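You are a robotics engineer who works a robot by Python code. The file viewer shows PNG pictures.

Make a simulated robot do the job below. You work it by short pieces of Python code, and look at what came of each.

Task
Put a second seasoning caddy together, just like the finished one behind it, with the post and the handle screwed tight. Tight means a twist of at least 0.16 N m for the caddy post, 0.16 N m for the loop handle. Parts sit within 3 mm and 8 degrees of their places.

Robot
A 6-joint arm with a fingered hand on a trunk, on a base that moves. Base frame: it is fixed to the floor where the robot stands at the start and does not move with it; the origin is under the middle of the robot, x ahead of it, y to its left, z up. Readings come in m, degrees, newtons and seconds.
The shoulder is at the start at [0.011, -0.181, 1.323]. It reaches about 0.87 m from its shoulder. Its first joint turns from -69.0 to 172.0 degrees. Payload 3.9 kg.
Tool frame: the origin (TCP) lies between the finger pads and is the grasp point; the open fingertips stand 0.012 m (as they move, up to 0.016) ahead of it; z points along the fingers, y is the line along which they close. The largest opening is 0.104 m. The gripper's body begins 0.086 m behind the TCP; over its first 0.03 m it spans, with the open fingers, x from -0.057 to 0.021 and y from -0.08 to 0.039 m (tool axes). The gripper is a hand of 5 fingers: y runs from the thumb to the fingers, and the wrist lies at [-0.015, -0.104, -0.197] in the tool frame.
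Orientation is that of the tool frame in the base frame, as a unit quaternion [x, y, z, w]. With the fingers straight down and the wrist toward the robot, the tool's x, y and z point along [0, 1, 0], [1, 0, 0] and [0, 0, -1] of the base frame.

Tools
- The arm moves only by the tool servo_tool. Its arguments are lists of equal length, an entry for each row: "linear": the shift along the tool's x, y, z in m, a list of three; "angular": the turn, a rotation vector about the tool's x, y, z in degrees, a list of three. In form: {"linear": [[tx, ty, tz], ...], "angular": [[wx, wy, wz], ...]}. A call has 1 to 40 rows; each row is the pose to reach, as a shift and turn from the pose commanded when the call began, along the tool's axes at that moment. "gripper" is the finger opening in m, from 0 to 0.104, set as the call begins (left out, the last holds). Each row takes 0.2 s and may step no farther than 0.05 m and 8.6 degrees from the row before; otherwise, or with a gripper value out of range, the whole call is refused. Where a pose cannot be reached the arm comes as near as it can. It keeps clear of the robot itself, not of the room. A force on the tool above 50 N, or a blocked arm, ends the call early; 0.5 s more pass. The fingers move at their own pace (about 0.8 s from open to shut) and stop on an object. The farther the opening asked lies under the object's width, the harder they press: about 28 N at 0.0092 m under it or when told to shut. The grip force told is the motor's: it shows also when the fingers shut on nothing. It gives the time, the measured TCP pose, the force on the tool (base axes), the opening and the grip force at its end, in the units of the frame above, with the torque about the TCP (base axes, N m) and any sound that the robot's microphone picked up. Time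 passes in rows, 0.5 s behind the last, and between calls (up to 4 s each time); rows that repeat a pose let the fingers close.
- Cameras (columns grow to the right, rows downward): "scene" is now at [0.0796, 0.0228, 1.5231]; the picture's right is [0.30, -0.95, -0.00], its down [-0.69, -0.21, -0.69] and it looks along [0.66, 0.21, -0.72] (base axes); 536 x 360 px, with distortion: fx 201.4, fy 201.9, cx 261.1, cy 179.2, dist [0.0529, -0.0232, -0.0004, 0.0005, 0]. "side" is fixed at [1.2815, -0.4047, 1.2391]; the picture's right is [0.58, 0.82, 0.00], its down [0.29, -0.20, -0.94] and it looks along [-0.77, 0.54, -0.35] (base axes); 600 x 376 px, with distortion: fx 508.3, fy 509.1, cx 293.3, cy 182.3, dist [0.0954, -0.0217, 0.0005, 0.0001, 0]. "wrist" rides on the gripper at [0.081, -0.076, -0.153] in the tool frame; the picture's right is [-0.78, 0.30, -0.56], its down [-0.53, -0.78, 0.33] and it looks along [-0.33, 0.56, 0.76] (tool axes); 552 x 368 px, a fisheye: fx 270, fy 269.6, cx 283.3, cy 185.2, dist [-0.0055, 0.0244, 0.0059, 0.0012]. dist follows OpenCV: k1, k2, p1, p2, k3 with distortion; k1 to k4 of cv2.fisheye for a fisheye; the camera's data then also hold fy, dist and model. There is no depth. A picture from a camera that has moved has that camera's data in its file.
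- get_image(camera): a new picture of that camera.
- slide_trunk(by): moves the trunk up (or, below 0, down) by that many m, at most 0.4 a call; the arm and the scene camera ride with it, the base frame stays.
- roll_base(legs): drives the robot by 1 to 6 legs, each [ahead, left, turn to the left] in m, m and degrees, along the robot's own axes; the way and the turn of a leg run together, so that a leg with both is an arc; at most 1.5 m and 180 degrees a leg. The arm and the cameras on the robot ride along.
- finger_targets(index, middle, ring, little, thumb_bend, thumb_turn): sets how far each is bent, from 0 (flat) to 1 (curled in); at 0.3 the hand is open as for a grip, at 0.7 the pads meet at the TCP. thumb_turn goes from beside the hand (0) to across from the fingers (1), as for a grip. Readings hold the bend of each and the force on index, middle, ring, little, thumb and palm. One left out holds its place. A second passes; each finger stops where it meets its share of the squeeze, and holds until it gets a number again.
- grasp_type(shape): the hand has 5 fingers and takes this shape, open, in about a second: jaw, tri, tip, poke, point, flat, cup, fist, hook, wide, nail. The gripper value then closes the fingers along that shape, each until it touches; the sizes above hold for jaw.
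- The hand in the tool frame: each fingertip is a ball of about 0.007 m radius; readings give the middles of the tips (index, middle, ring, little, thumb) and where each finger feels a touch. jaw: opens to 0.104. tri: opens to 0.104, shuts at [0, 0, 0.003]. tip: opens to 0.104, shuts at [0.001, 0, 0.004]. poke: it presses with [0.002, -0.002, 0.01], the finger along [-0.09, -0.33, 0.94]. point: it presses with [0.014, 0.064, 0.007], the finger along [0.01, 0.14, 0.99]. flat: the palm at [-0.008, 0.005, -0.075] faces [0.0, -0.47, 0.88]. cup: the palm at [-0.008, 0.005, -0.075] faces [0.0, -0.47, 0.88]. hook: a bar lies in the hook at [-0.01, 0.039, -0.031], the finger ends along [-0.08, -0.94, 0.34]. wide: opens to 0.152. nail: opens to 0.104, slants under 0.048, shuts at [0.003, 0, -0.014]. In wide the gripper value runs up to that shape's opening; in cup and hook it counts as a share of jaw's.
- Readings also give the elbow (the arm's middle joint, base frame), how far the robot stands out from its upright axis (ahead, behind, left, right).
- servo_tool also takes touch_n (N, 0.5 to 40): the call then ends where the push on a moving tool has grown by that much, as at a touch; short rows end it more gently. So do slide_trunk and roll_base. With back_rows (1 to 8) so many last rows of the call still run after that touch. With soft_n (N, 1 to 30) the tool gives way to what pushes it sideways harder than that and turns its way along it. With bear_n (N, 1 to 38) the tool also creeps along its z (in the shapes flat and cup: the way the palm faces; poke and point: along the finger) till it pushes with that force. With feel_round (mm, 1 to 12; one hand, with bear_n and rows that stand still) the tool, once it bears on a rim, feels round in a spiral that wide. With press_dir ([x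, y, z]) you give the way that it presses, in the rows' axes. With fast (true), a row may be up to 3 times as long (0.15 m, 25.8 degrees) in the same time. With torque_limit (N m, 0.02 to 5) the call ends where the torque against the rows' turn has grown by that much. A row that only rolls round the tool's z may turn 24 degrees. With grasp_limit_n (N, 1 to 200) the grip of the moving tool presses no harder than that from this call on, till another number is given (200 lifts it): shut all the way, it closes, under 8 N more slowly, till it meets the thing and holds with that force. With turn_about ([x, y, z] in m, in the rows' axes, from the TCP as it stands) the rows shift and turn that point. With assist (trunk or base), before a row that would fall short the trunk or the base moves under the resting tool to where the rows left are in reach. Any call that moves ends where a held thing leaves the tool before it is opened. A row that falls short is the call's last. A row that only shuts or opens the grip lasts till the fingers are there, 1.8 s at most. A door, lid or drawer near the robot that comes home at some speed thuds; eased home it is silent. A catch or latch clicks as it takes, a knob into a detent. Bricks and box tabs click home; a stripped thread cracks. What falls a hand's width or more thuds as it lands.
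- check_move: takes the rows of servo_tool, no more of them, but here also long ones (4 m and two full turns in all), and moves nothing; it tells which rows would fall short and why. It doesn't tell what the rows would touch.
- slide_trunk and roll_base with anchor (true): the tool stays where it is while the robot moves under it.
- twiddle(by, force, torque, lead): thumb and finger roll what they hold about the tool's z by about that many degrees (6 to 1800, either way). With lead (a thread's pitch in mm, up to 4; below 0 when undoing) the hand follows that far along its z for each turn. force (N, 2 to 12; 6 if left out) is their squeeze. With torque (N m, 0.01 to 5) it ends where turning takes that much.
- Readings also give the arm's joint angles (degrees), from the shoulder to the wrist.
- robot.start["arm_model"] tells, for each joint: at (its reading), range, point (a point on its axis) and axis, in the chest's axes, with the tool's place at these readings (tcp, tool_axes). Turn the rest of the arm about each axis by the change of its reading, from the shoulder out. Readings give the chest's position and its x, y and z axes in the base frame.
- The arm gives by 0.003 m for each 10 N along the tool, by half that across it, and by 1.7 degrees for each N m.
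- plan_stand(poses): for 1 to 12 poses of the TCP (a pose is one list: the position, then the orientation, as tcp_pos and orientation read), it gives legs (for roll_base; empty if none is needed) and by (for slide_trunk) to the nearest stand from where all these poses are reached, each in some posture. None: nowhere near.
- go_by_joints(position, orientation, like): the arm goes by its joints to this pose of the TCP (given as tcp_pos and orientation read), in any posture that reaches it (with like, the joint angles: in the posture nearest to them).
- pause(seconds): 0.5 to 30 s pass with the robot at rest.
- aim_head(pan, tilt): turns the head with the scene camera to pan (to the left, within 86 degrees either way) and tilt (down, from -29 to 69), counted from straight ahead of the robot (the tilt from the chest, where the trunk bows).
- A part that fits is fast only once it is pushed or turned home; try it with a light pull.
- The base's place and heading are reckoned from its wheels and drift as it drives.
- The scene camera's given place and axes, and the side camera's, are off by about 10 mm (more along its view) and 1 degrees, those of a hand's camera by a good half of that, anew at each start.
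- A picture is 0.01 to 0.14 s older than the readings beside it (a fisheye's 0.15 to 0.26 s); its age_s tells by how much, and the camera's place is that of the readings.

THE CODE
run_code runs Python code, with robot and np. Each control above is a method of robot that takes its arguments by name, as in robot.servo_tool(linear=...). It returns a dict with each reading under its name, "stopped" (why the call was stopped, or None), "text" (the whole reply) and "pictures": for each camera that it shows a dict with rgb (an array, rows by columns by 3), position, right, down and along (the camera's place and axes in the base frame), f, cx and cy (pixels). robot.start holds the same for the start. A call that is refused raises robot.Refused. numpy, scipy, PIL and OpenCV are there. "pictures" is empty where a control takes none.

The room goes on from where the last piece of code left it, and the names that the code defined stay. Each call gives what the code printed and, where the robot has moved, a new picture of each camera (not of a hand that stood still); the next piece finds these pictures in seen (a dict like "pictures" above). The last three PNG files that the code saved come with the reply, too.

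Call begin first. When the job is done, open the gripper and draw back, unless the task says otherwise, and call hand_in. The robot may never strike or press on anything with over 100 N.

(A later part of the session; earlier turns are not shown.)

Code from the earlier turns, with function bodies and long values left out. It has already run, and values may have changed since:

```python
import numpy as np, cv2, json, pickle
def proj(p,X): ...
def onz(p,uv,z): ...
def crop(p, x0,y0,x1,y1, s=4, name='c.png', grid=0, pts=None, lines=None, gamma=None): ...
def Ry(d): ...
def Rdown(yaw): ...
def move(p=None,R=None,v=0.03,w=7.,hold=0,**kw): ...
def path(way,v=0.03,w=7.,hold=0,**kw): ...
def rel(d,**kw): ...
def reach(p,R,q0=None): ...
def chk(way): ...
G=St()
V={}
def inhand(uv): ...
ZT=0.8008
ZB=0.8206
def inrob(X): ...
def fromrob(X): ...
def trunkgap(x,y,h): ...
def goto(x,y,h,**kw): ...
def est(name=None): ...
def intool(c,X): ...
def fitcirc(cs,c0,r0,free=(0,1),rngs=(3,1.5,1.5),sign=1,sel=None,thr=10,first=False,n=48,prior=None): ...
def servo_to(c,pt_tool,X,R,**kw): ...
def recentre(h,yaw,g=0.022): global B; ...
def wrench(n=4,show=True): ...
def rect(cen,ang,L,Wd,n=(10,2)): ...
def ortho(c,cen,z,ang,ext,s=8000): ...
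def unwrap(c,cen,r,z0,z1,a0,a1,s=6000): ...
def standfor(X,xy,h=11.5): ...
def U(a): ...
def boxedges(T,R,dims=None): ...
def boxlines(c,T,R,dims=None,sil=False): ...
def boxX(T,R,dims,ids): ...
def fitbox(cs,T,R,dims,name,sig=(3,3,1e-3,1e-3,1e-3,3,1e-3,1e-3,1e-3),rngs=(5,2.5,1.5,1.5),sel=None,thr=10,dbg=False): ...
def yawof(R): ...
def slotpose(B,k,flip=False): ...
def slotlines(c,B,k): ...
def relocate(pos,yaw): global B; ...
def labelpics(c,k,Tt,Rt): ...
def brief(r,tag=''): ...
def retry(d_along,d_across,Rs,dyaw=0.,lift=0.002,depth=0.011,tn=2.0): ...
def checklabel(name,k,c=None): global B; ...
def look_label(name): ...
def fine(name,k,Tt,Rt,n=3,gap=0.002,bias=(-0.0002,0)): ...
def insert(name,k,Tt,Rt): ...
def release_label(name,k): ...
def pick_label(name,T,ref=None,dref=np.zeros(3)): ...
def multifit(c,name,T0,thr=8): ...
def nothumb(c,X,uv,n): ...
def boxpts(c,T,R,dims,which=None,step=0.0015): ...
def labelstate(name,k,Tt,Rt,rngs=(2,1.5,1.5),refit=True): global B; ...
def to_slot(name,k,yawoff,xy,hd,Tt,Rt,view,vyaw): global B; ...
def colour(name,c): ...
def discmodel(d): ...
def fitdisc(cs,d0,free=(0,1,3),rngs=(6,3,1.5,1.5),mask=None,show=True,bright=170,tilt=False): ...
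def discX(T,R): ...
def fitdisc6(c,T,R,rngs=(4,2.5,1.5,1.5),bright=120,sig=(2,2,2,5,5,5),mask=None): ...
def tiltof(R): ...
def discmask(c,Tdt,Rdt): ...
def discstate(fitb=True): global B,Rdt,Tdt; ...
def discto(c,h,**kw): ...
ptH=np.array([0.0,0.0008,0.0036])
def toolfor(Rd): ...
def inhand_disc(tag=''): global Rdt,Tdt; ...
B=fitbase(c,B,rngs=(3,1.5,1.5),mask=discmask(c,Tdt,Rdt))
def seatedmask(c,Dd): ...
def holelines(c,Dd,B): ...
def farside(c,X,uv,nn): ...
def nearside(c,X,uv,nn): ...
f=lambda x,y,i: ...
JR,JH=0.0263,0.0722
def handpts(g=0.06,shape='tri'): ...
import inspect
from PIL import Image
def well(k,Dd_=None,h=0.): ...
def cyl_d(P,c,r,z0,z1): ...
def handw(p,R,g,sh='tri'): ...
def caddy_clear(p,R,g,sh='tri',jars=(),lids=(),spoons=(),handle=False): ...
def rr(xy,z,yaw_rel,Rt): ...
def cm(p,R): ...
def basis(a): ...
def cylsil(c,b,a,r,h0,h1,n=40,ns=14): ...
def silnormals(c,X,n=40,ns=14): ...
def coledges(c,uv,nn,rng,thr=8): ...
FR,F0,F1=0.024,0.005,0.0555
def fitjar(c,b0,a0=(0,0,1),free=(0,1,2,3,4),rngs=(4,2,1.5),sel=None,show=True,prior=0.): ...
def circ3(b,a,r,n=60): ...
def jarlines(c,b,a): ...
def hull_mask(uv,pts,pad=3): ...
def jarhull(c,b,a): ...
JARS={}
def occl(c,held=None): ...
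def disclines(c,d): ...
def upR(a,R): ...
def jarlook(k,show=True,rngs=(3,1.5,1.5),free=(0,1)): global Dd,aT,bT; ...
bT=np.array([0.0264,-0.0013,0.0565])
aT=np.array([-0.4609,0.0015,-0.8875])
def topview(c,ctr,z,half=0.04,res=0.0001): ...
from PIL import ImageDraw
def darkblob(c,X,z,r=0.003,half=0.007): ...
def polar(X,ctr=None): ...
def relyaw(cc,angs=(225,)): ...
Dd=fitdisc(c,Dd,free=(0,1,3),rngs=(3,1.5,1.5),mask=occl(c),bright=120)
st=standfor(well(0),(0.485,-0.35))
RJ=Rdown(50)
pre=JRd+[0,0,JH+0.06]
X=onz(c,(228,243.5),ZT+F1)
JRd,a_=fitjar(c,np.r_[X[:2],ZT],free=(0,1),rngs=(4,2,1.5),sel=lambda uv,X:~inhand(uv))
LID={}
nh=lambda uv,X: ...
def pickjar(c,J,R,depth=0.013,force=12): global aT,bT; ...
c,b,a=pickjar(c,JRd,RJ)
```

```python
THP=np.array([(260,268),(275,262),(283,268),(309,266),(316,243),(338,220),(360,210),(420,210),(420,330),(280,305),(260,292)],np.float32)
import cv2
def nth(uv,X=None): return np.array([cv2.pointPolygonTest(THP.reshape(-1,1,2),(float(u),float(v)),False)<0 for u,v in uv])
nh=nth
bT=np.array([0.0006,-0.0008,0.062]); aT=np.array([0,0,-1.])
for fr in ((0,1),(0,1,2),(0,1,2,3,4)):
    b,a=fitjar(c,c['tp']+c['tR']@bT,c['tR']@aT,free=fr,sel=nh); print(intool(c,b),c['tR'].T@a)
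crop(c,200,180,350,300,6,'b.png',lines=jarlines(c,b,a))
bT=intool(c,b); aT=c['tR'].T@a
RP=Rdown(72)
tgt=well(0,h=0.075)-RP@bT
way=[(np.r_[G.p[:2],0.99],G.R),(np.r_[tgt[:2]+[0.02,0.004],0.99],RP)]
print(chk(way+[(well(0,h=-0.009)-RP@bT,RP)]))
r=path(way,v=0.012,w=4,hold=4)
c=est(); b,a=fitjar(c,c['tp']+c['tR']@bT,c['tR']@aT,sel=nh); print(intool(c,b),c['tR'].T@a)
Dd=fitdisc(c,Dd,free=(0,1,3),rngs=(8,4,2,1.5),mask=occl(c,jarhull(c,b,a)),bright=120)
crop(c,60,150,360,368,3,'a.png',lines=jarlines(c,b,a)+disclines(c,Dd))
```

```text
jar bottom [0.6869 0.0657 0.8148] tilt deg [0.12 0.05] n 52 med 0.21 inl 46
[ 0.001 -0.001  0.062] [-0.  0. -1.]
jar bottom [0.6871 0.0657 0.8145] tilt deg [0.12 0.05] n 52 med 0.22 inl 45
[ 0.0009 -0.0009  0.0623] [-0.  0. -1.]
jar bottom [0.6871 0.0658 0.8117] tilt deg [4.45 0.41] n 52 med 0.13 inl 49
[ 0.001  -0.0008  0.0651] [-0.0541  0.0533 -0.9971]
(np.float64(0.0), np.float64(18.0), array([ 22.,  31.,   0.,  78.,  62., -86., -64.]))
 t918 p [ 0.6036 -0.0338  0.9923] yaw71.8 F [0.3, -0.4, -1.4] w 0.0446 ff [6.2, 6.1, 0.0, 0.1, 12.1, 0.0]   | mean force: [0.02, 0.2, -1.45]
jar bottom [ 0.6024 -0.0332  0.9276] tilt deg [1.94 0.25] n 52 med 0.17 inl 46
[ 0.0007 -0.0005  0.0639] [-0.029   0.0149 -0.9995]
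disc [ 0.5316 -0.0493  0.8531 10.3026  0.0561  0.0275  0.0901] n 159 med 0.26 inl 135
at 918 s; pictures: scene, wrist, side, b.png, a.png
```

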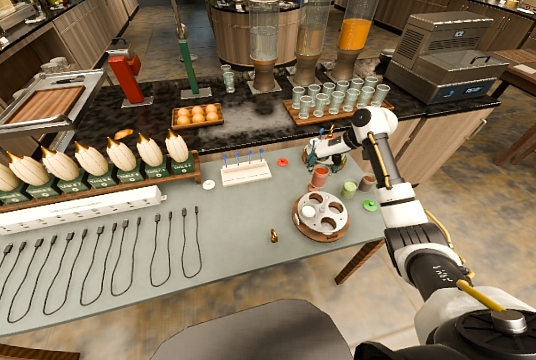

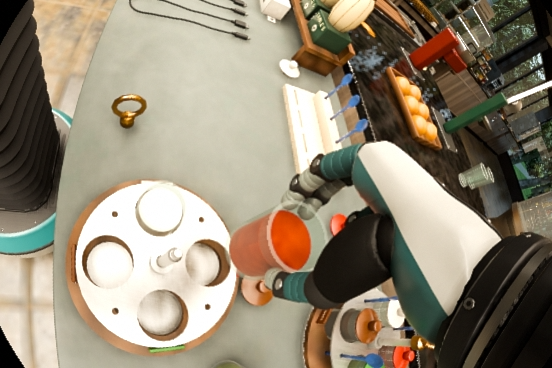

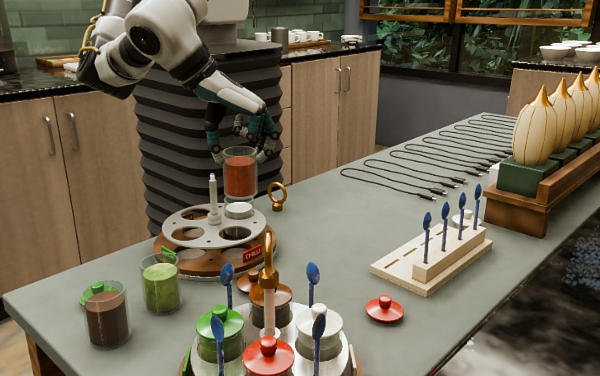

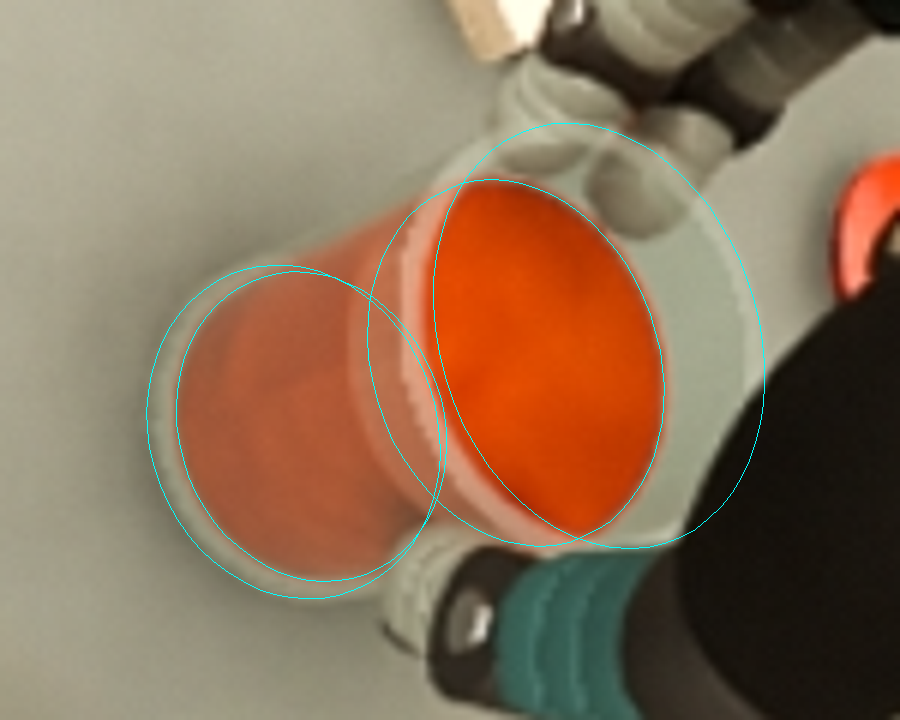

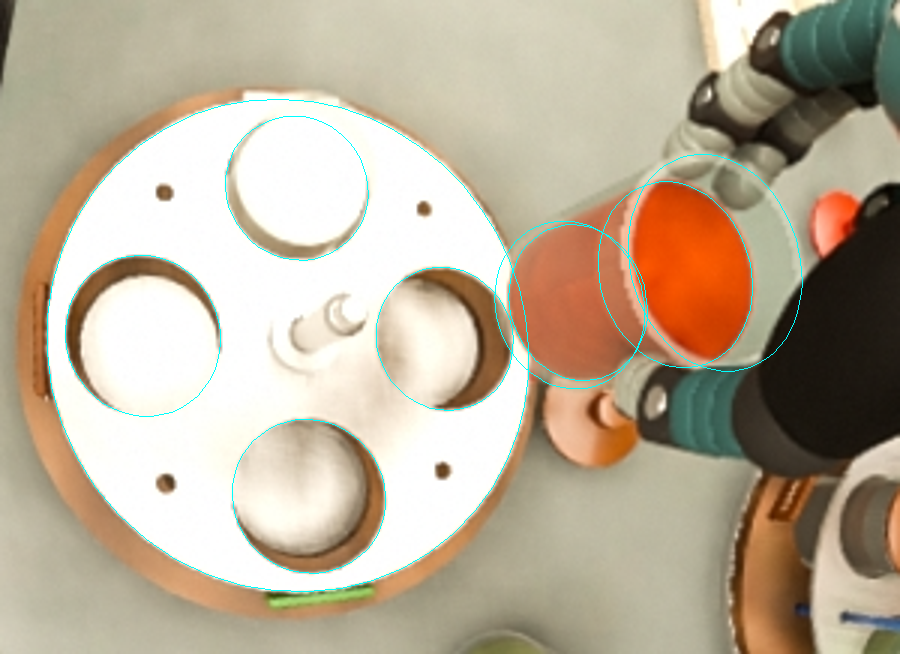

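```python
bT=np.array([0.001,-0.001,0.062]); aT=np.array([0,0,-1.])
def jarlook(k,rngs=(3,1.5,1.5),jf=(0,1),pic=True):
    global Dd,bT,aT
    c=est(); b,a=fitjar(c,c['tp']+c['tR']@bT,c['tR']@aT,free=jf,rngs=(2,1.5,1.5),sel=nh)
    Dd=fitdisc(c,Dd,free=(0,1,3),rngs=rngs,mask=occl(c,jarhull(c,b,a)),bright=120); B[:2]=Dd[:2]
    print('bT now',intool(c,b),'bottom-well mm',((b-well(k))*1000).round(1))
    if pic:
        uv=proj(c,b); x0=int(uv[0]-130); y0=int(min(368-200,uv[1]-90))
        crop(c,x0,y0,x0+230,y0+200,4,'a.png',lines=jarlines(c,b,a)[:1]+disclines(c,Dd))
        crop(c,int(uv[0]-45),int(uv[1]-50),int(uv[0]+65),int(uv[1]+50),8,'b.png')
    return c,b,a
r=servo_to(c,bT,well(0,h=0.107),RP,v=0.008,hold=1)
r=rel([0,0,-0.055],v=0.008,touch_n=3,hold=1); r=move(hold=4,quiet=True)
c,b,a=jarlook(0,rngs=(5,3,1.5,1.5))
r=servo_to(c,intool(c,b),well(0,h=0.038),RP,v=0.003,hold=5)
c,b,a=jarlook(0)
```

```text
t922 p [ 0.588  -0.0405  0.9351] yaw72.3 F [-0.1, 0.3, -1.4] w 0.0446 ff [6.0, 6.5, 0.1, 0.0, 11.9, 0.0]  
jar bottom [ 0.587  -0.041   0.8734] tilt deg [ 0.12 -0.04] n 49 med 0.17 inl 36
disc [ 0.5307 -0.0498  0.8531 10.2135  0.0561  0.0275  0.0901] n 137 med 0.21 inl 96
bT now [ 0.0008 -0.0012  0.062 ] bottom-well mm [ 1.2 -1.1 52.8]
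jar bottom [ 0.5856 -0.0391  0.858 ] tilt deg [-0.24 -0.01] n 48 med 0.18 inl 37
disc [ 0.5308 -0.0497  0.8531 10.3607  0.0561  0.0275  0.0901] n 138 med 0.19 inl 121
bT now [ 0.0008 -0.0012  0.062 ] bottom-well mm [-0.2  0.5 37.4]
at 925 s; pictures: scene, wrist, side, a.png, b.png
```

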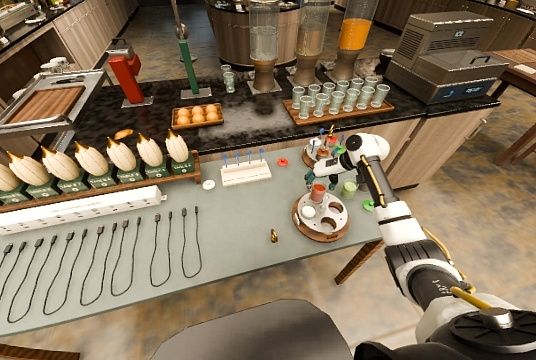

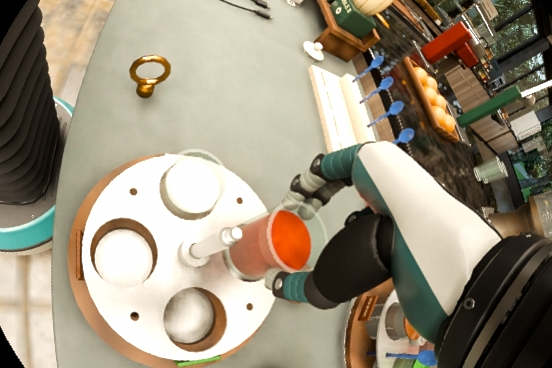

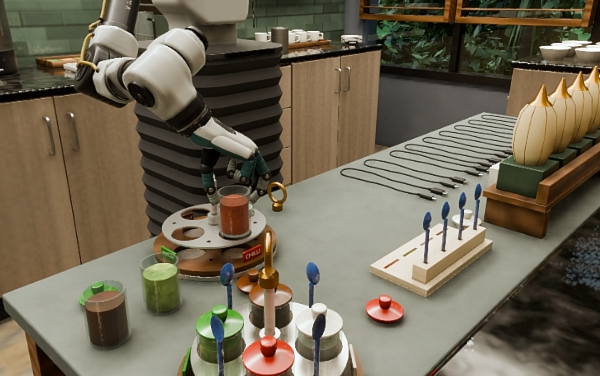

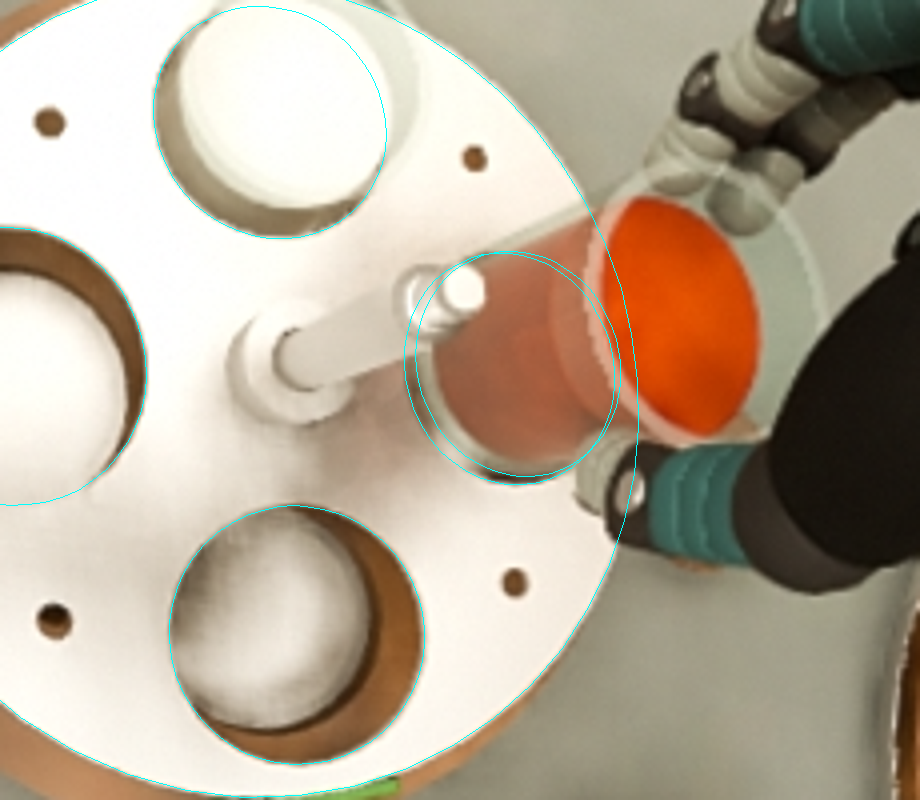

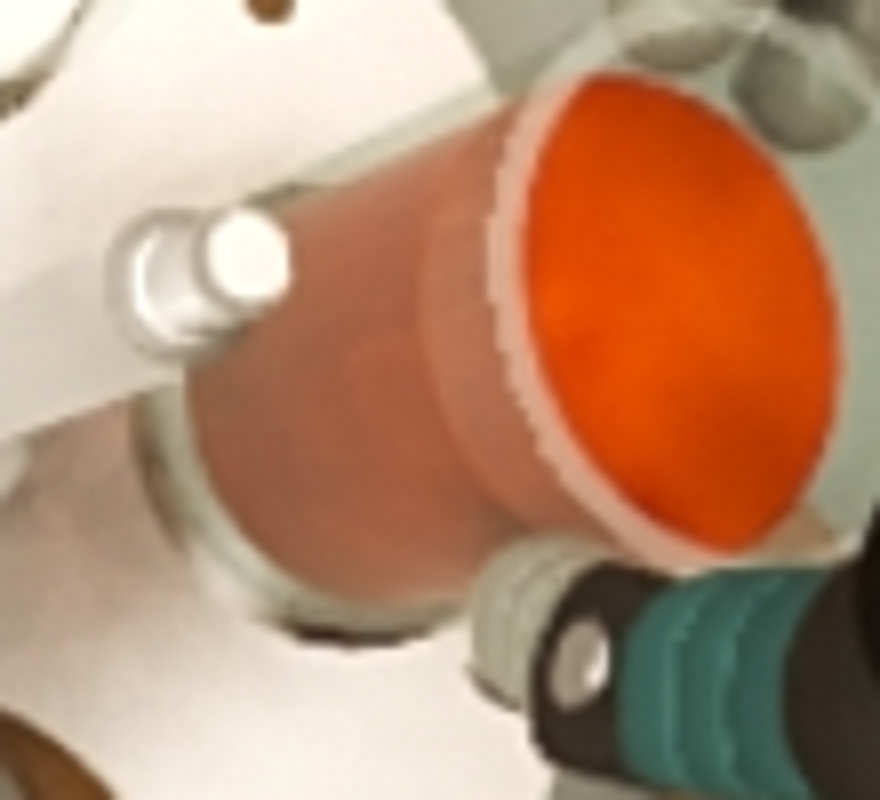

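```python
r=rel([0,0,-0.012],v=0.001,touch_n=2,hold=1); r=move(hold=3)
c,b,a=jarlook(0)
```

```text
t928 p [ 0.5867 -0.0396  0.907 ] yaw71.9 F [0.1, 0.7, -0.4] w 0.0446 ff [4.5, 6.6, 0.1, 0.1, 11.6, 0.0]  
 t929 p [ 0.5867 -0.0395  0.907 ] yaw71.9 F [0.1, -0.7, -1.6] w 0.0446 ff [4.5, 6.7, 0.0, 0.0, 11.7, 0.0]   | mean force: [-0.13, 0.11, -1.77]
jar bottom [ 0.5867 -0.0404  0.8452] tilt deg [-0.24 -0.  ] n 46 med 0.22 inl 33
disc [ 0.5314 -0.0503  0.8531 10.395   0.0561  0.0275  0.0901] n 129 med 0.15 inl 115
bT now [ 0.0005 -0.0011  0.062 ] bottom-well mm [ 0.2 -0.2 24.6]
at 929 s; pictures: scene, wrist, side, a.png, b.png
```

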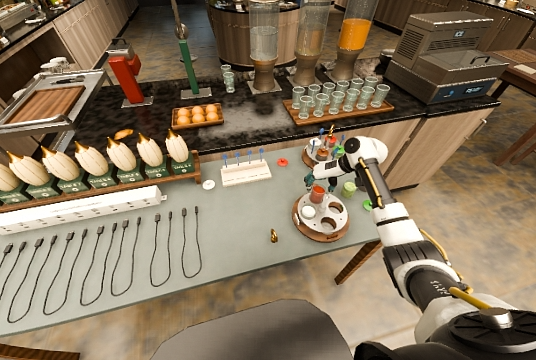

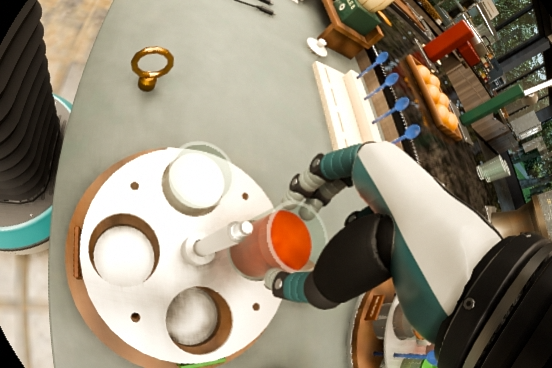

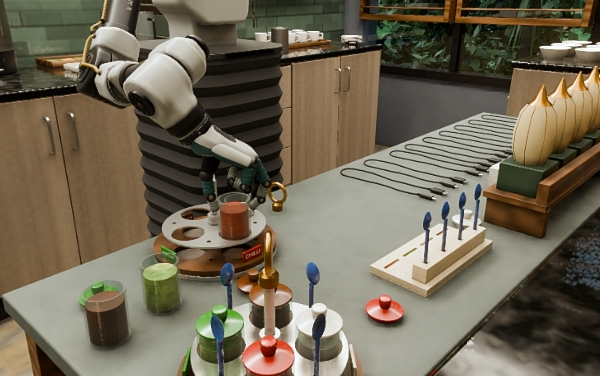

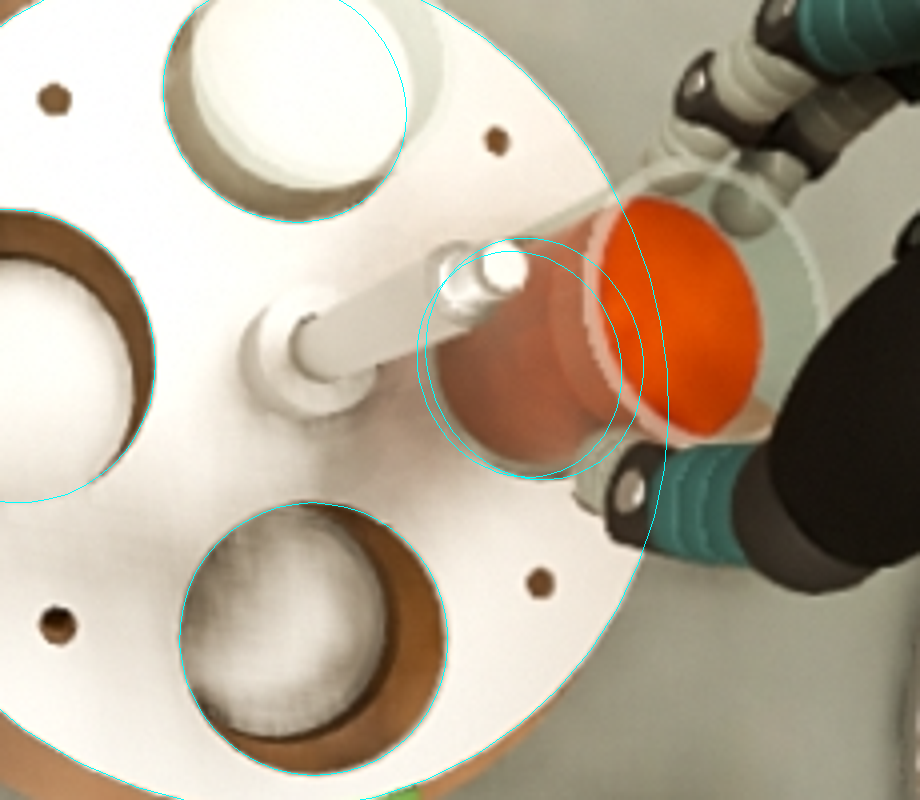

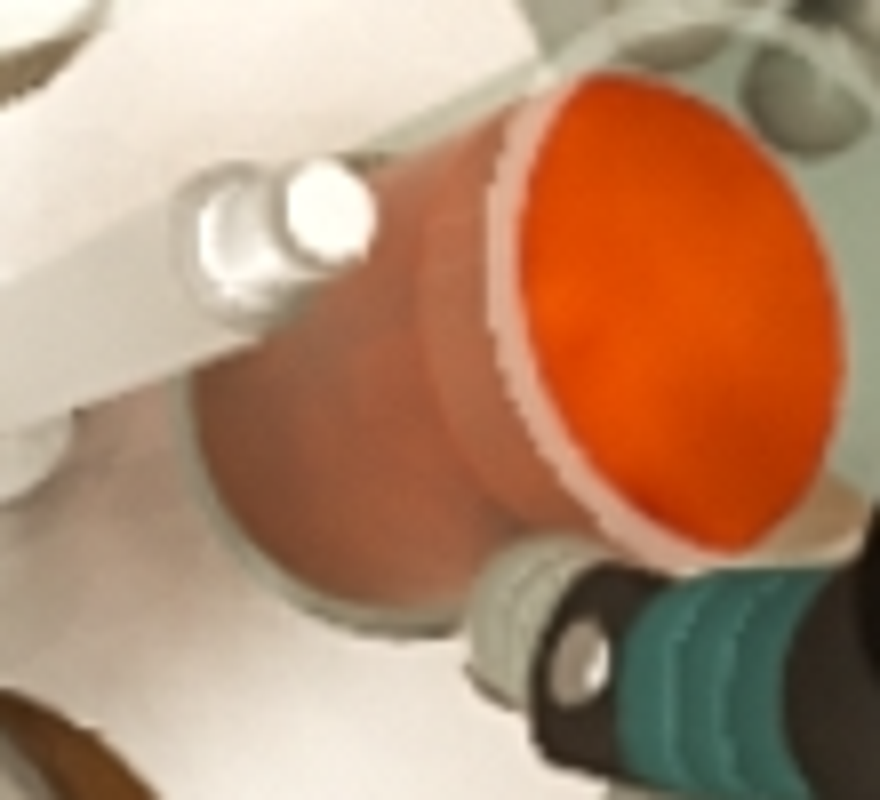

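```python
def baseyaw(c,ks=(2,3)):
    out=[]
    for k in ks:
        def sel(c_,X,uv,nn):
            o=np.array(c_['position']); t=(Dd[2]-o[2])/(X[:,2]-o[2]); Q=o+(X-o)*t[:,None]
            t2=(Dd[2]-0.004-o[2])/(X[:,2]-o[2]); Q2=o+(X-o)*t2[:,None]
            return (np.hypot(*(Q-well(k))[:,:2].T)<0.0255)&(np.hypot(*(Q2-well(k))[:,:2].T)<0.0255)
        x,q=fitcirc(c,well(k,h=-0.0085),0.0277,free=(0,1),rngs=(3,1.5,1.5),sel=sel,n=96); out.append((k,polar(x),q))
    return out
print(baseyaw(c)); print(Dd[3])
im,tp_=topview(c,Dd[:2]+0.07*U(Dd[3]+225)[:2],Dd[2],0.008,0.00004); Image.fromarray(im).save('a.png')
print(np.array(c['position'])-np.r_[Dd[:2]+0.07*U(Dd[3]+225)[:2],Dd[2]])
im,tp_=topview(c,Dd[:2]+0.085*U(191.4)[:2],ZB+0.018,0.03,0.0001); I=Image.fromarray(im); D_=ImageDraw.Draw(I)
for ang,col in ((190.4,(255,0,0)),(191.4,(0,200,255))):
    for s in (-0.02,0,0.02): D_.line([tuple(tp_(np.r_[Dd[:2],0]+r_*U(ang)+s*U(ang+90))[0]) for r_ in (0.07,0.11)],fill=col)
I.save('b.png')
```

```text
[(2, (55.5, 191.92), (57, 57, 0.1)), (3, (55.9, 281.77), (49, 49, 0.12))]
10.394950401392695
[-0.0154  0.0207  0.2105]
at 929 s; pictures: a.png, b.png
```

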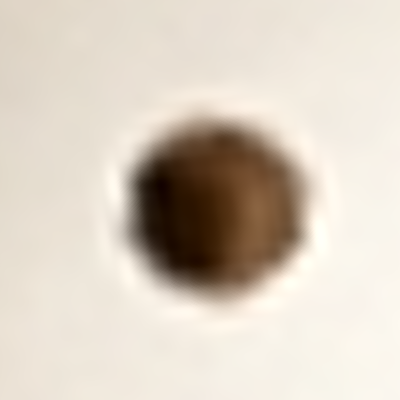

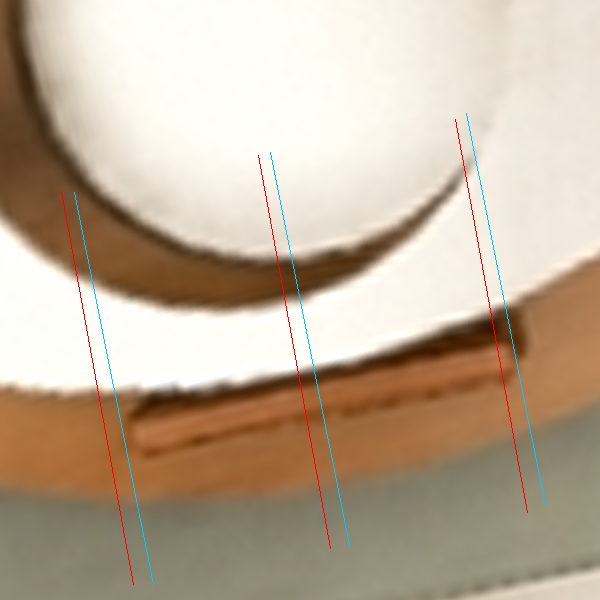

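```python
r=rel(0.0029*U(101.5),v=0.0006,hold=4)
c,b,a=jarlook(0,pic=False); print(baseyaw(c))
```

```text
t931 p [ 0.5853 -0.0377  0.9087] yaw71.9 F [0.4, -0.5, -2.4] w 0.0446 ff [4.4, 6.7, 0.1, 0.0, 11.8, 0.0]   | mean force: [0.06, -0.41, -1.79]
jar bottom [ 0.5847 -0.038   0.8464] tilt deg [-0.21 -0.03] n 49 med 0.20 inl 38
disc [ 0.5303 -0.05    0.8531 11.3188  0.0561  0.0275  0.0901] n 134 med 0.23 inl 99
bT now [ 0.0001 -0.0011  0.062 ] bottom-well mm [-0.5  1.  25.8]
[(2, (55.4, 191.75), (62, 62, 0.1)), (3, (56.2, 282.09), (48, 48, 0.1))]
at 931 s; pictures: scene, wrist, side
```

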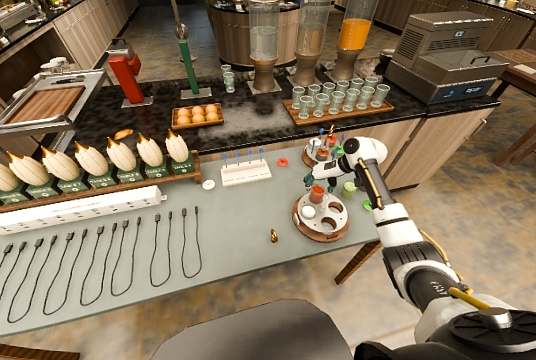

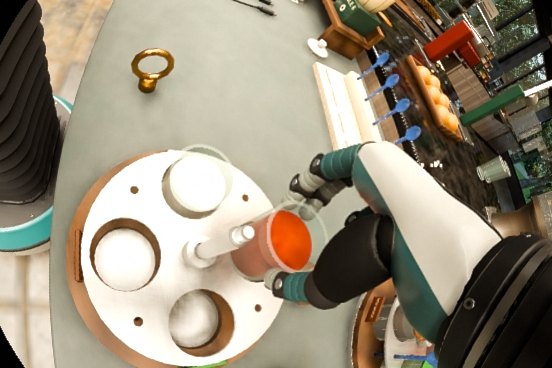

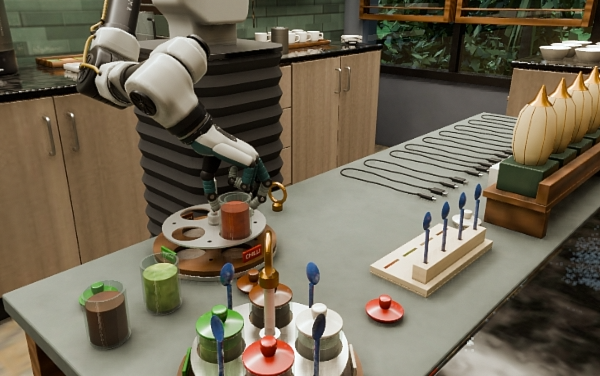

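```python
r=rel(0.0006*U(101.5),v=0.0006,hold=3,quiet=True)
r=rel(-0.0012*U(101.5)+0.0003*U(11.5),v=0.0006,hold=3,quiet=True)
c,b,a=jarlook(0,pic=False); print(baseyaw(c))
def seatjar(k,h0):
    r=rel([0,0,-(h0-0.004)],v=0.002,touch_n=2.5,hold=1)
    if r['stopped'] is None: r=rel([0,0,-0.017],v=0.0008,touch_n=2.2,hold=1)
    r=move(hold=3)
    c=est(); b=c['tp']+c['tR']@bT; h=b[2]-ZB; print('bottom h mm %.1f'%(h*1000))
    return c,h
def release(k,g=0.064):
    r=move(gripper=0.054,hold=5)
    r=move(gripper=g,hold=4,quiet=True)
    r=rel([0,0,0.03],v=0.005,touch_n=3,quiet=True); assert r['stopped'] is None
    r=rel([0,0,0.06],v=0.012,hold=4)
    JARS[k]=0.064
c,h=seatjar(0,b[2]-ZB)
if h<-0.0065:
    release(0); c=est()
    Dd=fitdisc(c,Dd,free=(0,1,3),rngs=(3,1.5,1.5),mask=occl(c),bright=120); print(baseyaw(c))
    x,q=fitcirc(c,well(0,h=-0.009+F1),FR,free=(0,1,2),rngs=(3,1.5,1.5),sel=lambda c,X,uv,nn:~inhand(uv)); print((x[:3]-well(0))*1000,q)
    crop(c,40,140,300,368,4,'a.png')
```

```text
jar bottom [ 0.5856 -0.0382  0.8458] tilt deg [-0.21 -0.05] n 48 med 0.26 inl 33
disc [ 0.5308 -0.0497  0.8531 11.5393  0.0561  0.0275  0.0901] n 127 med 0.24 inl 106
bT now [ 0.     -0.0013  0.062 ] bottom-well mm [-0.   0.3 25.2]
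[(2, (55.6, 191.87), (62, 62, 0.11)), (3, (56.1, 281.8), (48, 46, 0.09))]
 t936 p [ 0.5875 -0.0365  0.8868] yaw71.9 F [-0.7, 0.6, -1.2] w 0.0443 ff [6.0, 6.9, 0.1, 0.0, 12.5, 0.1]  
!! err 0.0055 0.1
 t940 p [ 0.5879 -0.0371  0.8734] yaw71.9 F [0.1, -0.3, 0.0] w 0.0452 ff [5.1, 6.1, 0.0, 0.0, 12.1, 0.1] STOP:stopped in row 18: the force on the tool changed by as much  
 t941 p [ 0.5879 -0.0371  0.8734] yaw71.8 F [0.4, -1.0, -1.0] w 0.0446 ff [4.8, 6.0, 0.1, 0.0, 11.7, 0.0]   | mean force: [-0.07, -0.68, -0.23]
bottom h mm -9.4
 t943 p [ 0.5878 -0.037   0.8735] yaw71.9 F [0.1, 1.2, -0.5] w 0.0542 ff [0.0, 0.0, 0.1, 0.0, 0.1, 0.1]   | mean force: [-0.01, 0.08, 0.08]
 t948 p [ 0.5862 -0.0363  0.9646] yaw71.9 F [-0.1, -1.2, 0.3] w 0.0636 ff [0.1, 0.1, 0.0, 0.0, 0.0, 0.0]   | mean force: [0.07, 0.09, -0.01]
disc [ 0.5313 -0.0491  0.8531 11.8151  0.0561  0.0275  0.0901] n 140 med 0.30 inl 99
[(2, (55.4, 191.8), (60, 60, 0.11)), (3, (56.1, 282.11), (47, 47, 0.14))]
[ 1.2677  0.9965 44.4417] (48, 34, 0.2)
at 948 s; pictures: scene, wrist, side, a.png
```

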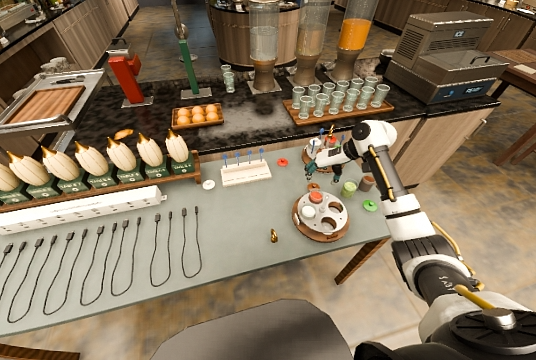

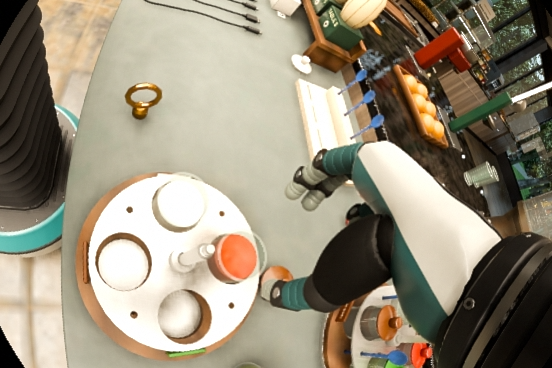

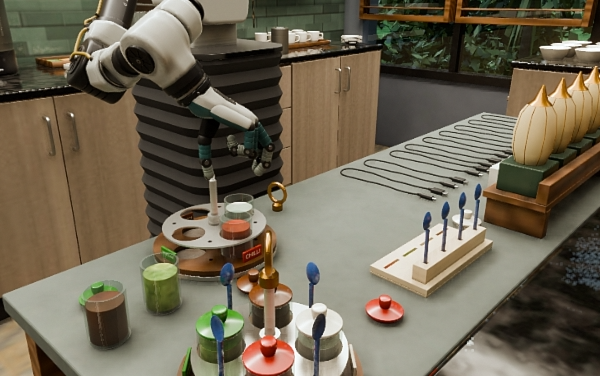

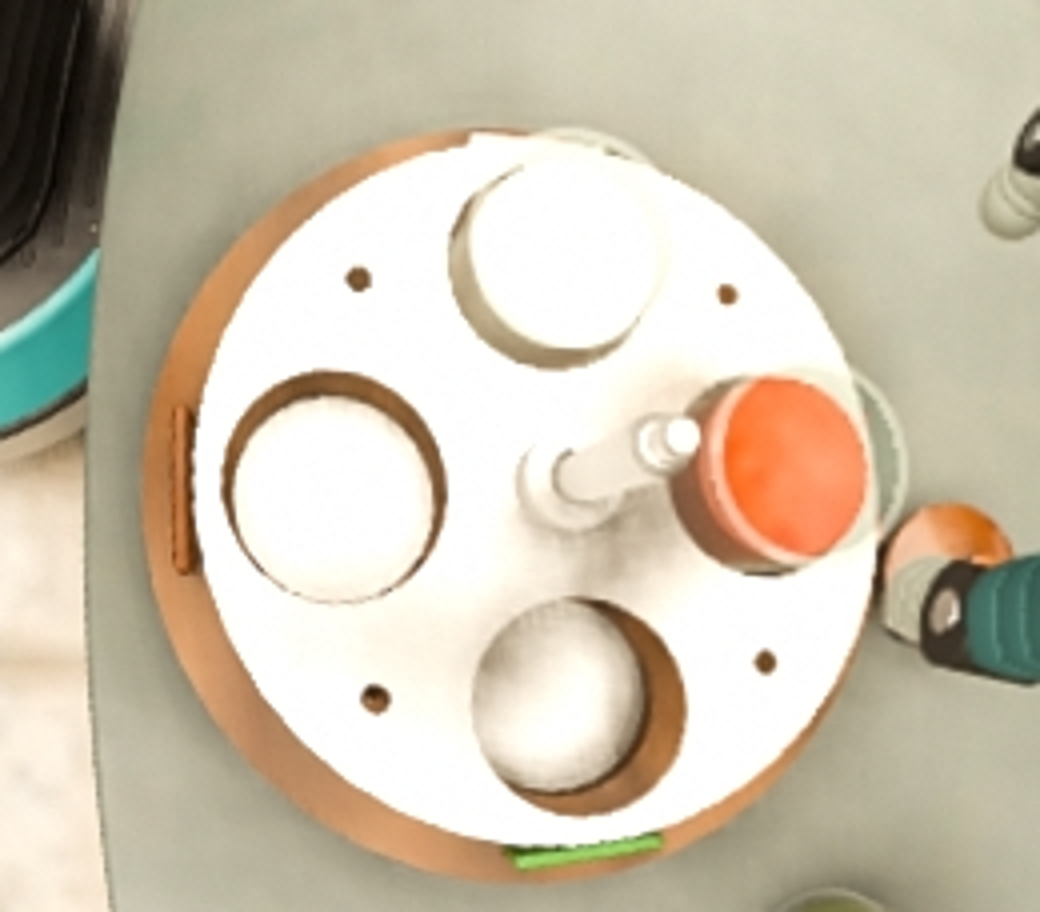

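```python
B[3]=11.85
print('right')
for yaw in (-19,-4,11,26,41):
    R=Rdown(yaw); print(yaw,caddy_clear(well(3,h=0.051)-R@ptH,R,0.064,jars=(0,1,2)))
print('near')
for t,yaws in ((0,(-79,-64,-49,-34)),(-25,(56,71,86,101)),(-15,(56,71,86))):
  for yaw in yaws:
    R=Rdown(yaw)@Ry(t); print(t,yaw,caddy_clear(well(2,h=0.051)-R@ptH,R,0.064,jars=(0,1,3)))
path([(G.p*[1,1,0]+[0,0,1.04],G.R),(fromrob([0.52,-0.33,1.04]),Rdown(14))],v=0.025,gripper=0.072)
st=standfor([0.66,-0.24,0],(0.62,-0.36)); print(st,trunkgap(*st))
goto(*st)
r=move([0.655,-0.235,0.98],Rdown(14),v=0.02,hold=4)
c=est(); crop(c,0,0,552,368,2,'a.png')
```

```text
right
-19 {'post': 28, 'disc': 10, 'hub': 28, 'j0': 36, 'j1': 61, 'j2': 3}
-4 {'post': 38, 'disc': 10, 'hub': 38, 'j0': 25, 'j1': 73, 'j2': 11}
11 {'post': 35, 'disc': 10, 'hub': 41, 'j0': 14, 'j1': 76, 'j2': 21}
26 {'post': 30, 'disc': 10, 'hub': 32, 'j0': 3, 'j1': 66, 'j2': 33}
41 {'post': 22, 'disc': 10, 'hub': 21, 'j0': -2, 'j1': 54, 'j2': 43}
near
0 -79 {'post': 35, 'disc': 10, 'hub': 41, 'j0': 76, 'j1': 21, 'j3': 14}
0 -64 {'post': 30, 'disc': 10, 'hub': 32, 'j0': 66, 'j1': 33, 'j3': 3}
0 -49 {'post': 22, 'disc': 10, 'hub': 21, 'j0': 54, 'j1': 43, 'j3': -2}
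0 -34 {'post': 14, 'disc': 10, 'hub': 11, 'j0': 43, 'j1': 46, 'j3': -1}
-25 56 {'post': 15, 'disc': 6, 'hub': 12, 'j0': 47, 'j1': 0, 'j3': 46}
-25 71 {'post': 15, 'disc': 6, 'hub': 21, 'j0': 56, 'j1': 1, 'j3': 44}
-25 86 {'post': 18, 'disc': 6, 'hub': 31, 'j0': 65, 'j1': 9, 'j3': 34}
-25 101 {'post': 23, 'disc': 6, 'hub': 41, 'j0': 76, 'j1': 16, 'j3': 24}
-15 56 {'post': 10, 'disc': 7, 'hub': 11, 'j0': 46, 'j1': 0, 'j3': 45}
-15 71 {'post': 4, 'disc': 7, 'hub': 21, 'j0': 55, 'j1': 0, 'j3': 44}
-15 86 {'post': 6, 'disc': 7, 'hub': 31, 'j0': 63, 'j1': 6, 'j3': 34}
 t951 p [ 0.6173 -0.011   1.04  ] yaw14.1 F [-0.2, 0.0, 0.1] w 0.0719 ff [0.0, 0.0, 0.1, 0.0, 0.0, 0.0]  
(np.float64(-0.019325773255105316), np.float64(-0.010835225675163568), 11.5) 0.25552380284269793
roll t954 p [ 0.551  -0.2378  1.0385] yaw13.7 F [-0.7, 0.1, -1.1] w 0.0719 ff [0.0, 0.0, 0.0, 0.0, 0.0, 0.0]  
  base [-0.0214, -0.0173, 10.8] q [24.4, 22.9, 0.0, 108.5, 24.0, -94.0, 5.1]
 t956 p [ 0.6564 -0.2333  0.9821] yaw13.7 F [0.0, -0.2, 0.1] w 0.0719 ff [0.0, 0.0, 0.0, 0.1, 0.0, 0.0]   | mean force: [0.09, 0.08, 0.08]
at 956 s; pictures: scene, wrist, side, a.png
```

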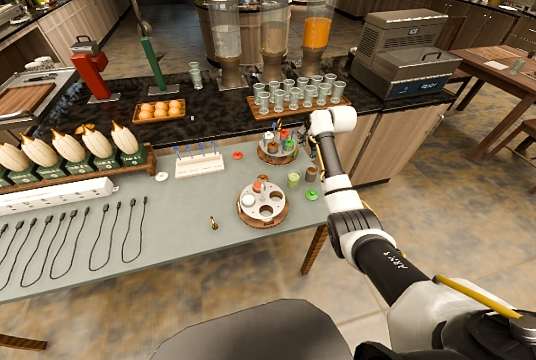

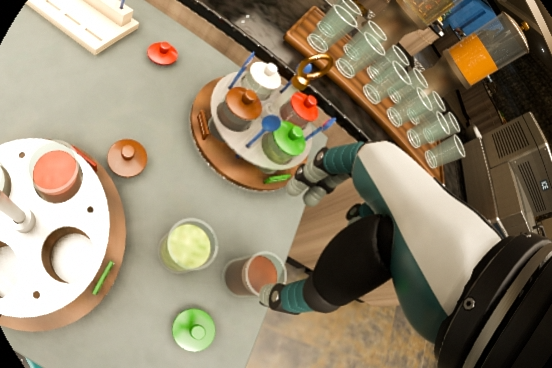

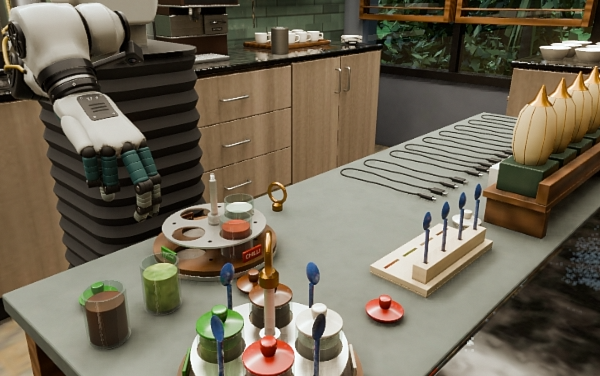

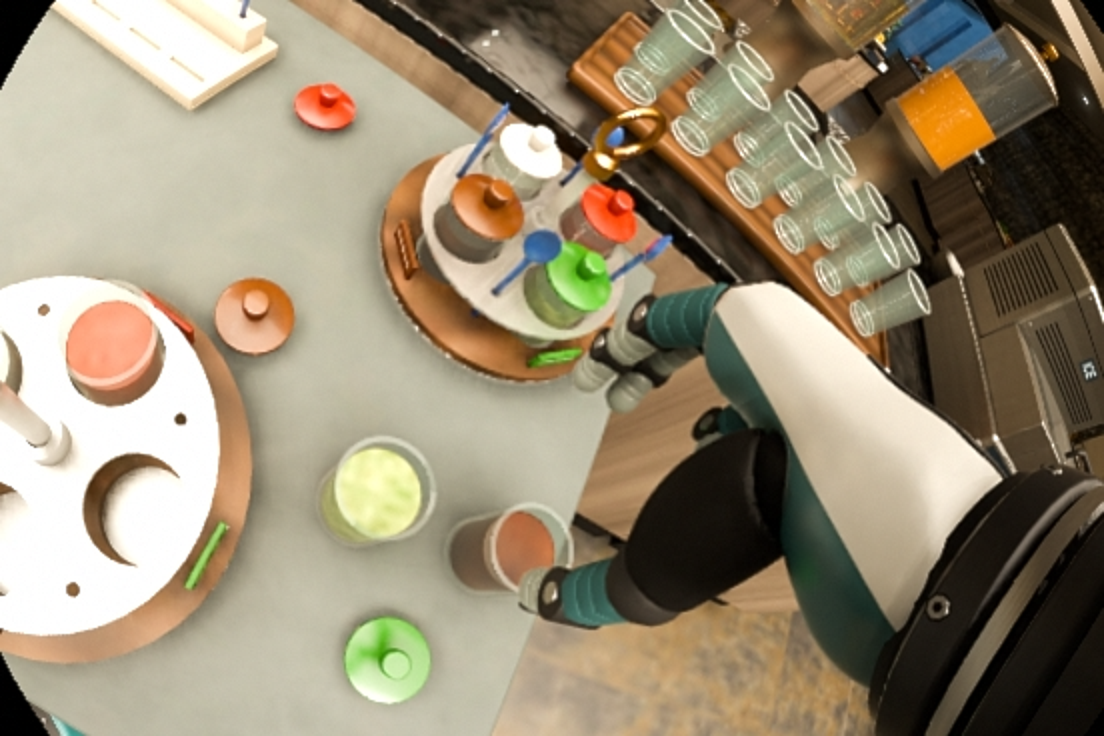

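```python
V['gb']=c
X=onz(c,(188.5,246),ZT+F1); JG,_=fitjar(c,np.r_[X[:2],ZT],free=(0,1),rngs=(4,2,1.5),sel=nth)
X=onz(c,(260,273),ZT+F1); JB,_=fitjar(c,np.r_[X[:2],ZT],free=(0,1),rngs=(4,2,1.5),sel=nth)
LID['green']=onz(c,(198.3,332),0.8245); LID['brown']=onz(c,(127.8,151.3),0.8245); LID['red']=onz(c,(165,46),0.8245); print(LID)
X=onz(c,(24,221),ZB+0.049); print(X); Dd[:2]=X[:2]
Dd=fitdisc(c,Dd,free=(0,1,3),rngs=(6,3,1.5,1.5),mask=occl(c),bright=120); B[:2]=Dd[:2]
crop(c,0,130,300,368,3,'b.png',lines=jarlines(c,JG,np.array([0,0,1.]))+jarlines(c,JB,np.array([0,0,1.]))+disclines(c,Dd))
print('az green->brown',np.degrees(np.arctan2(*(JB-JG)[1::-1])),np.linalg.norm(JB-JG))
for yaw in (5,14,25):
    P=handw(JG+[0,0,0.062],Rdown(yaw),0.072); print(yaw,cyl_d(P,JB,JR,ZT,ZT+JH).min(),caddy_clear(JG+[0,0,0.062],Rdown(yaw),0.072,jars=(0,1)))
```

```text
jar bottom [ 0.6376 -0.1922  0.8008] tilt deg [0. 0.] n 61 med 0.42 inl 33
jar bottom [ 0.6664 -0.2769  0.8008] tilt deg [0. 0.] n 57 med 0.22 inl 42
{'red': array([0.8436, 0.0572, 0.8245]), 'brown': array([ 0.6765, -0.0599,  0.8245]), 'green': array([ 0.5725, -0.2662,  0.8245])}
[ 0.5327 -0.0584  0.8696]
disc [ 0.5316 -0.0518  0.8531 11.4602  0.0561  0.0275  0.0901] n 75 med 0.14 inl 72
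az green->brown -71.20996382787558 0.0894584120336148
5 0.03297928438381341 {'post': 69, 'disc': 59, 'hub': 133, 'j0': 119, 'j1': 141}
14 0.0339567398620445 {'post': 77, 'disc': 65, 'hub': 141, 'j0': 126, 'j1': 148}
25 0.03672324852494119 {'post': 91, 'disc': 73, 'hub': 150, 'j0': 116, 'j1': 160}
at 956 s; pictures: b.png
```

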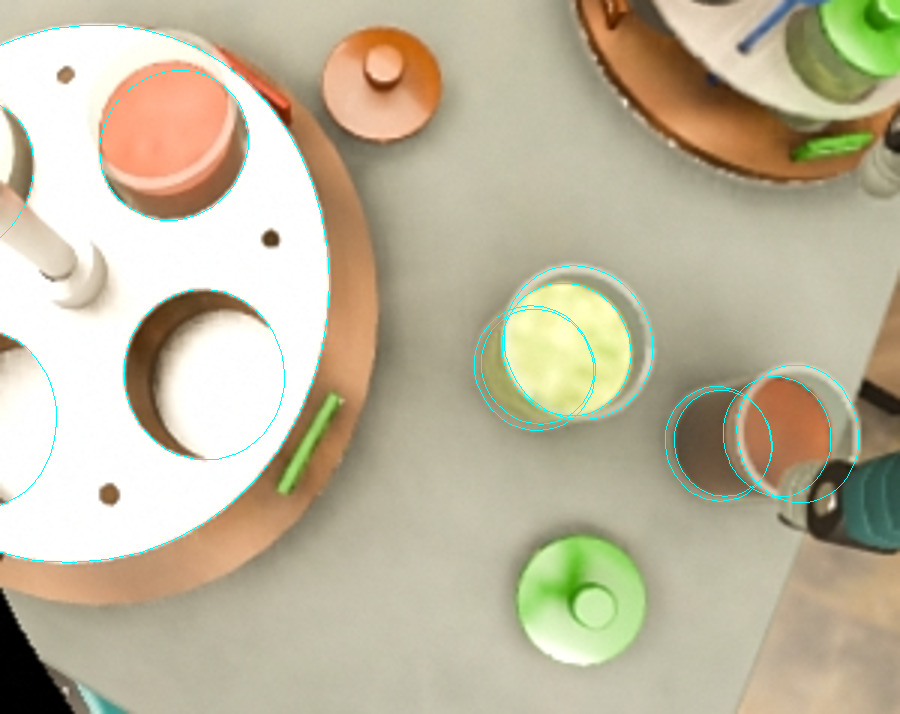

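```python
def pickjar(c,J,R,depth=0.013,force=12,g0=0.072):
    global bT,aT
    PJ=np.r_[J[:2],ZT+JH-depth]
    r=servo_to(c,ptH,PJ+[0,0,0.03],R,v=0.01,hold=4,gripper=g0); assert r['stopped'] is None
    c=est(); J,a=fitjar(c,J,free=(0,1),rngs=(4,2,1.5),sel=nh); PJ=np.r_[J[:2],ZT+JH-depth]
    r=servo_to(c,ptH,PJ+[0,0,0.028],R,v=0.005,hold=1)
    r=rel([0,0,-0.028],v=0.004,touch_n=2.5,hold=3,quiet=True); assert r['stopped'] is None, r['stopped']
    r=move(gripper=0.060,hold=4,grasp_limit_n=7,quiet=True)
    c=est(); J,a=fitjar(c,J,free=(0,1),rngs=(3,1.5,1.5),sel=nh); PJ=np.r_[J[:2],ZT+JH-depth]
    e=intool(c,PJ)-ptH; print('offset in tool mm',(e*1000).round(1)); assert np.linalg.norm(e)<0.004
    if np.linalg.norm(e)>0.0007: rel(G.R@e,hold=2,quiet=True)
    r=move(gripper=0.0,hold=6,grasp_limit_n=7,quiet=True)
    r=move(gripper=0.0,hold=4,grasp_limit_n=force)
    c=est(); b,a=fitjar(c,J,free=(0,1),sel=nh); bT=intool(c,b); aT=c['tR'].T@a; print('on table',bT,aT)
    r=rel([0,0,0.015],v=0.003,hold=4)
    c=est(); b,a=fitjar(c,c['tp']+c['tR']@bT,c['tR']@aT,sel=nh,free=(0,1)); bT=intool(c,b); print('lifted',bT)
    uv=proj(c,b); x0=int(uv[0]-60); y0=int(uv[1]-75); crop(c,x0,y0,x0+170,y0+150,5,'a.png',lines=jarlines(c,b,a))
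    return c,b,a
c,b,a=pickjar(c,JG,Rdown(14))
```

```text
jar bottom [ 0.6356 -0.1915  0.8008] tilt deg [0. 0.] n 60 med 0.57 inl 29
jar bottom [ 0.6352 -0.1923  0.8008] tilt deg [0. 0.] n 48 med 0.52 inl 22
offset in tool mm [-1.6  0.2 -0.1]
 t967 p [ 0.6362 -0.1923  0.8628] yaw14.1 F [0.1, 0.3, -0.4] w 0.0452 ff [6.5, 5.5, 0.1, 0.0, 12.0, 0.0]   | mean force: [0.27, 0.52, 0.13]
jar bottom [ 0.6363 -0.1912  0.8008] tilt deg [0. 0.] n 44 med 0.35 inl 25
on table [0.001  0.0019 0.0621] [-0.0008 -0.0013 -1.    ]
 t969 p [ 0.6345 -0.1934  0.8773] yaw14.1 F [-0.2, 0.4, -1.3] w 0.0452 ff [6.3, 5.4, 0.0, 0.0, 12.0, 0.1]   | mean force: [0.21, 0.1, -1.67]
jar bottom [ 0.6353 -0.1941  0.8153] tilt deg [ 0.01 -0.02] n 51 med 0.25 inl 38
lifted [-0.0011 -0.0001  0.0621]
at 969 s; pictures: scene, wrist, side, a.png
```

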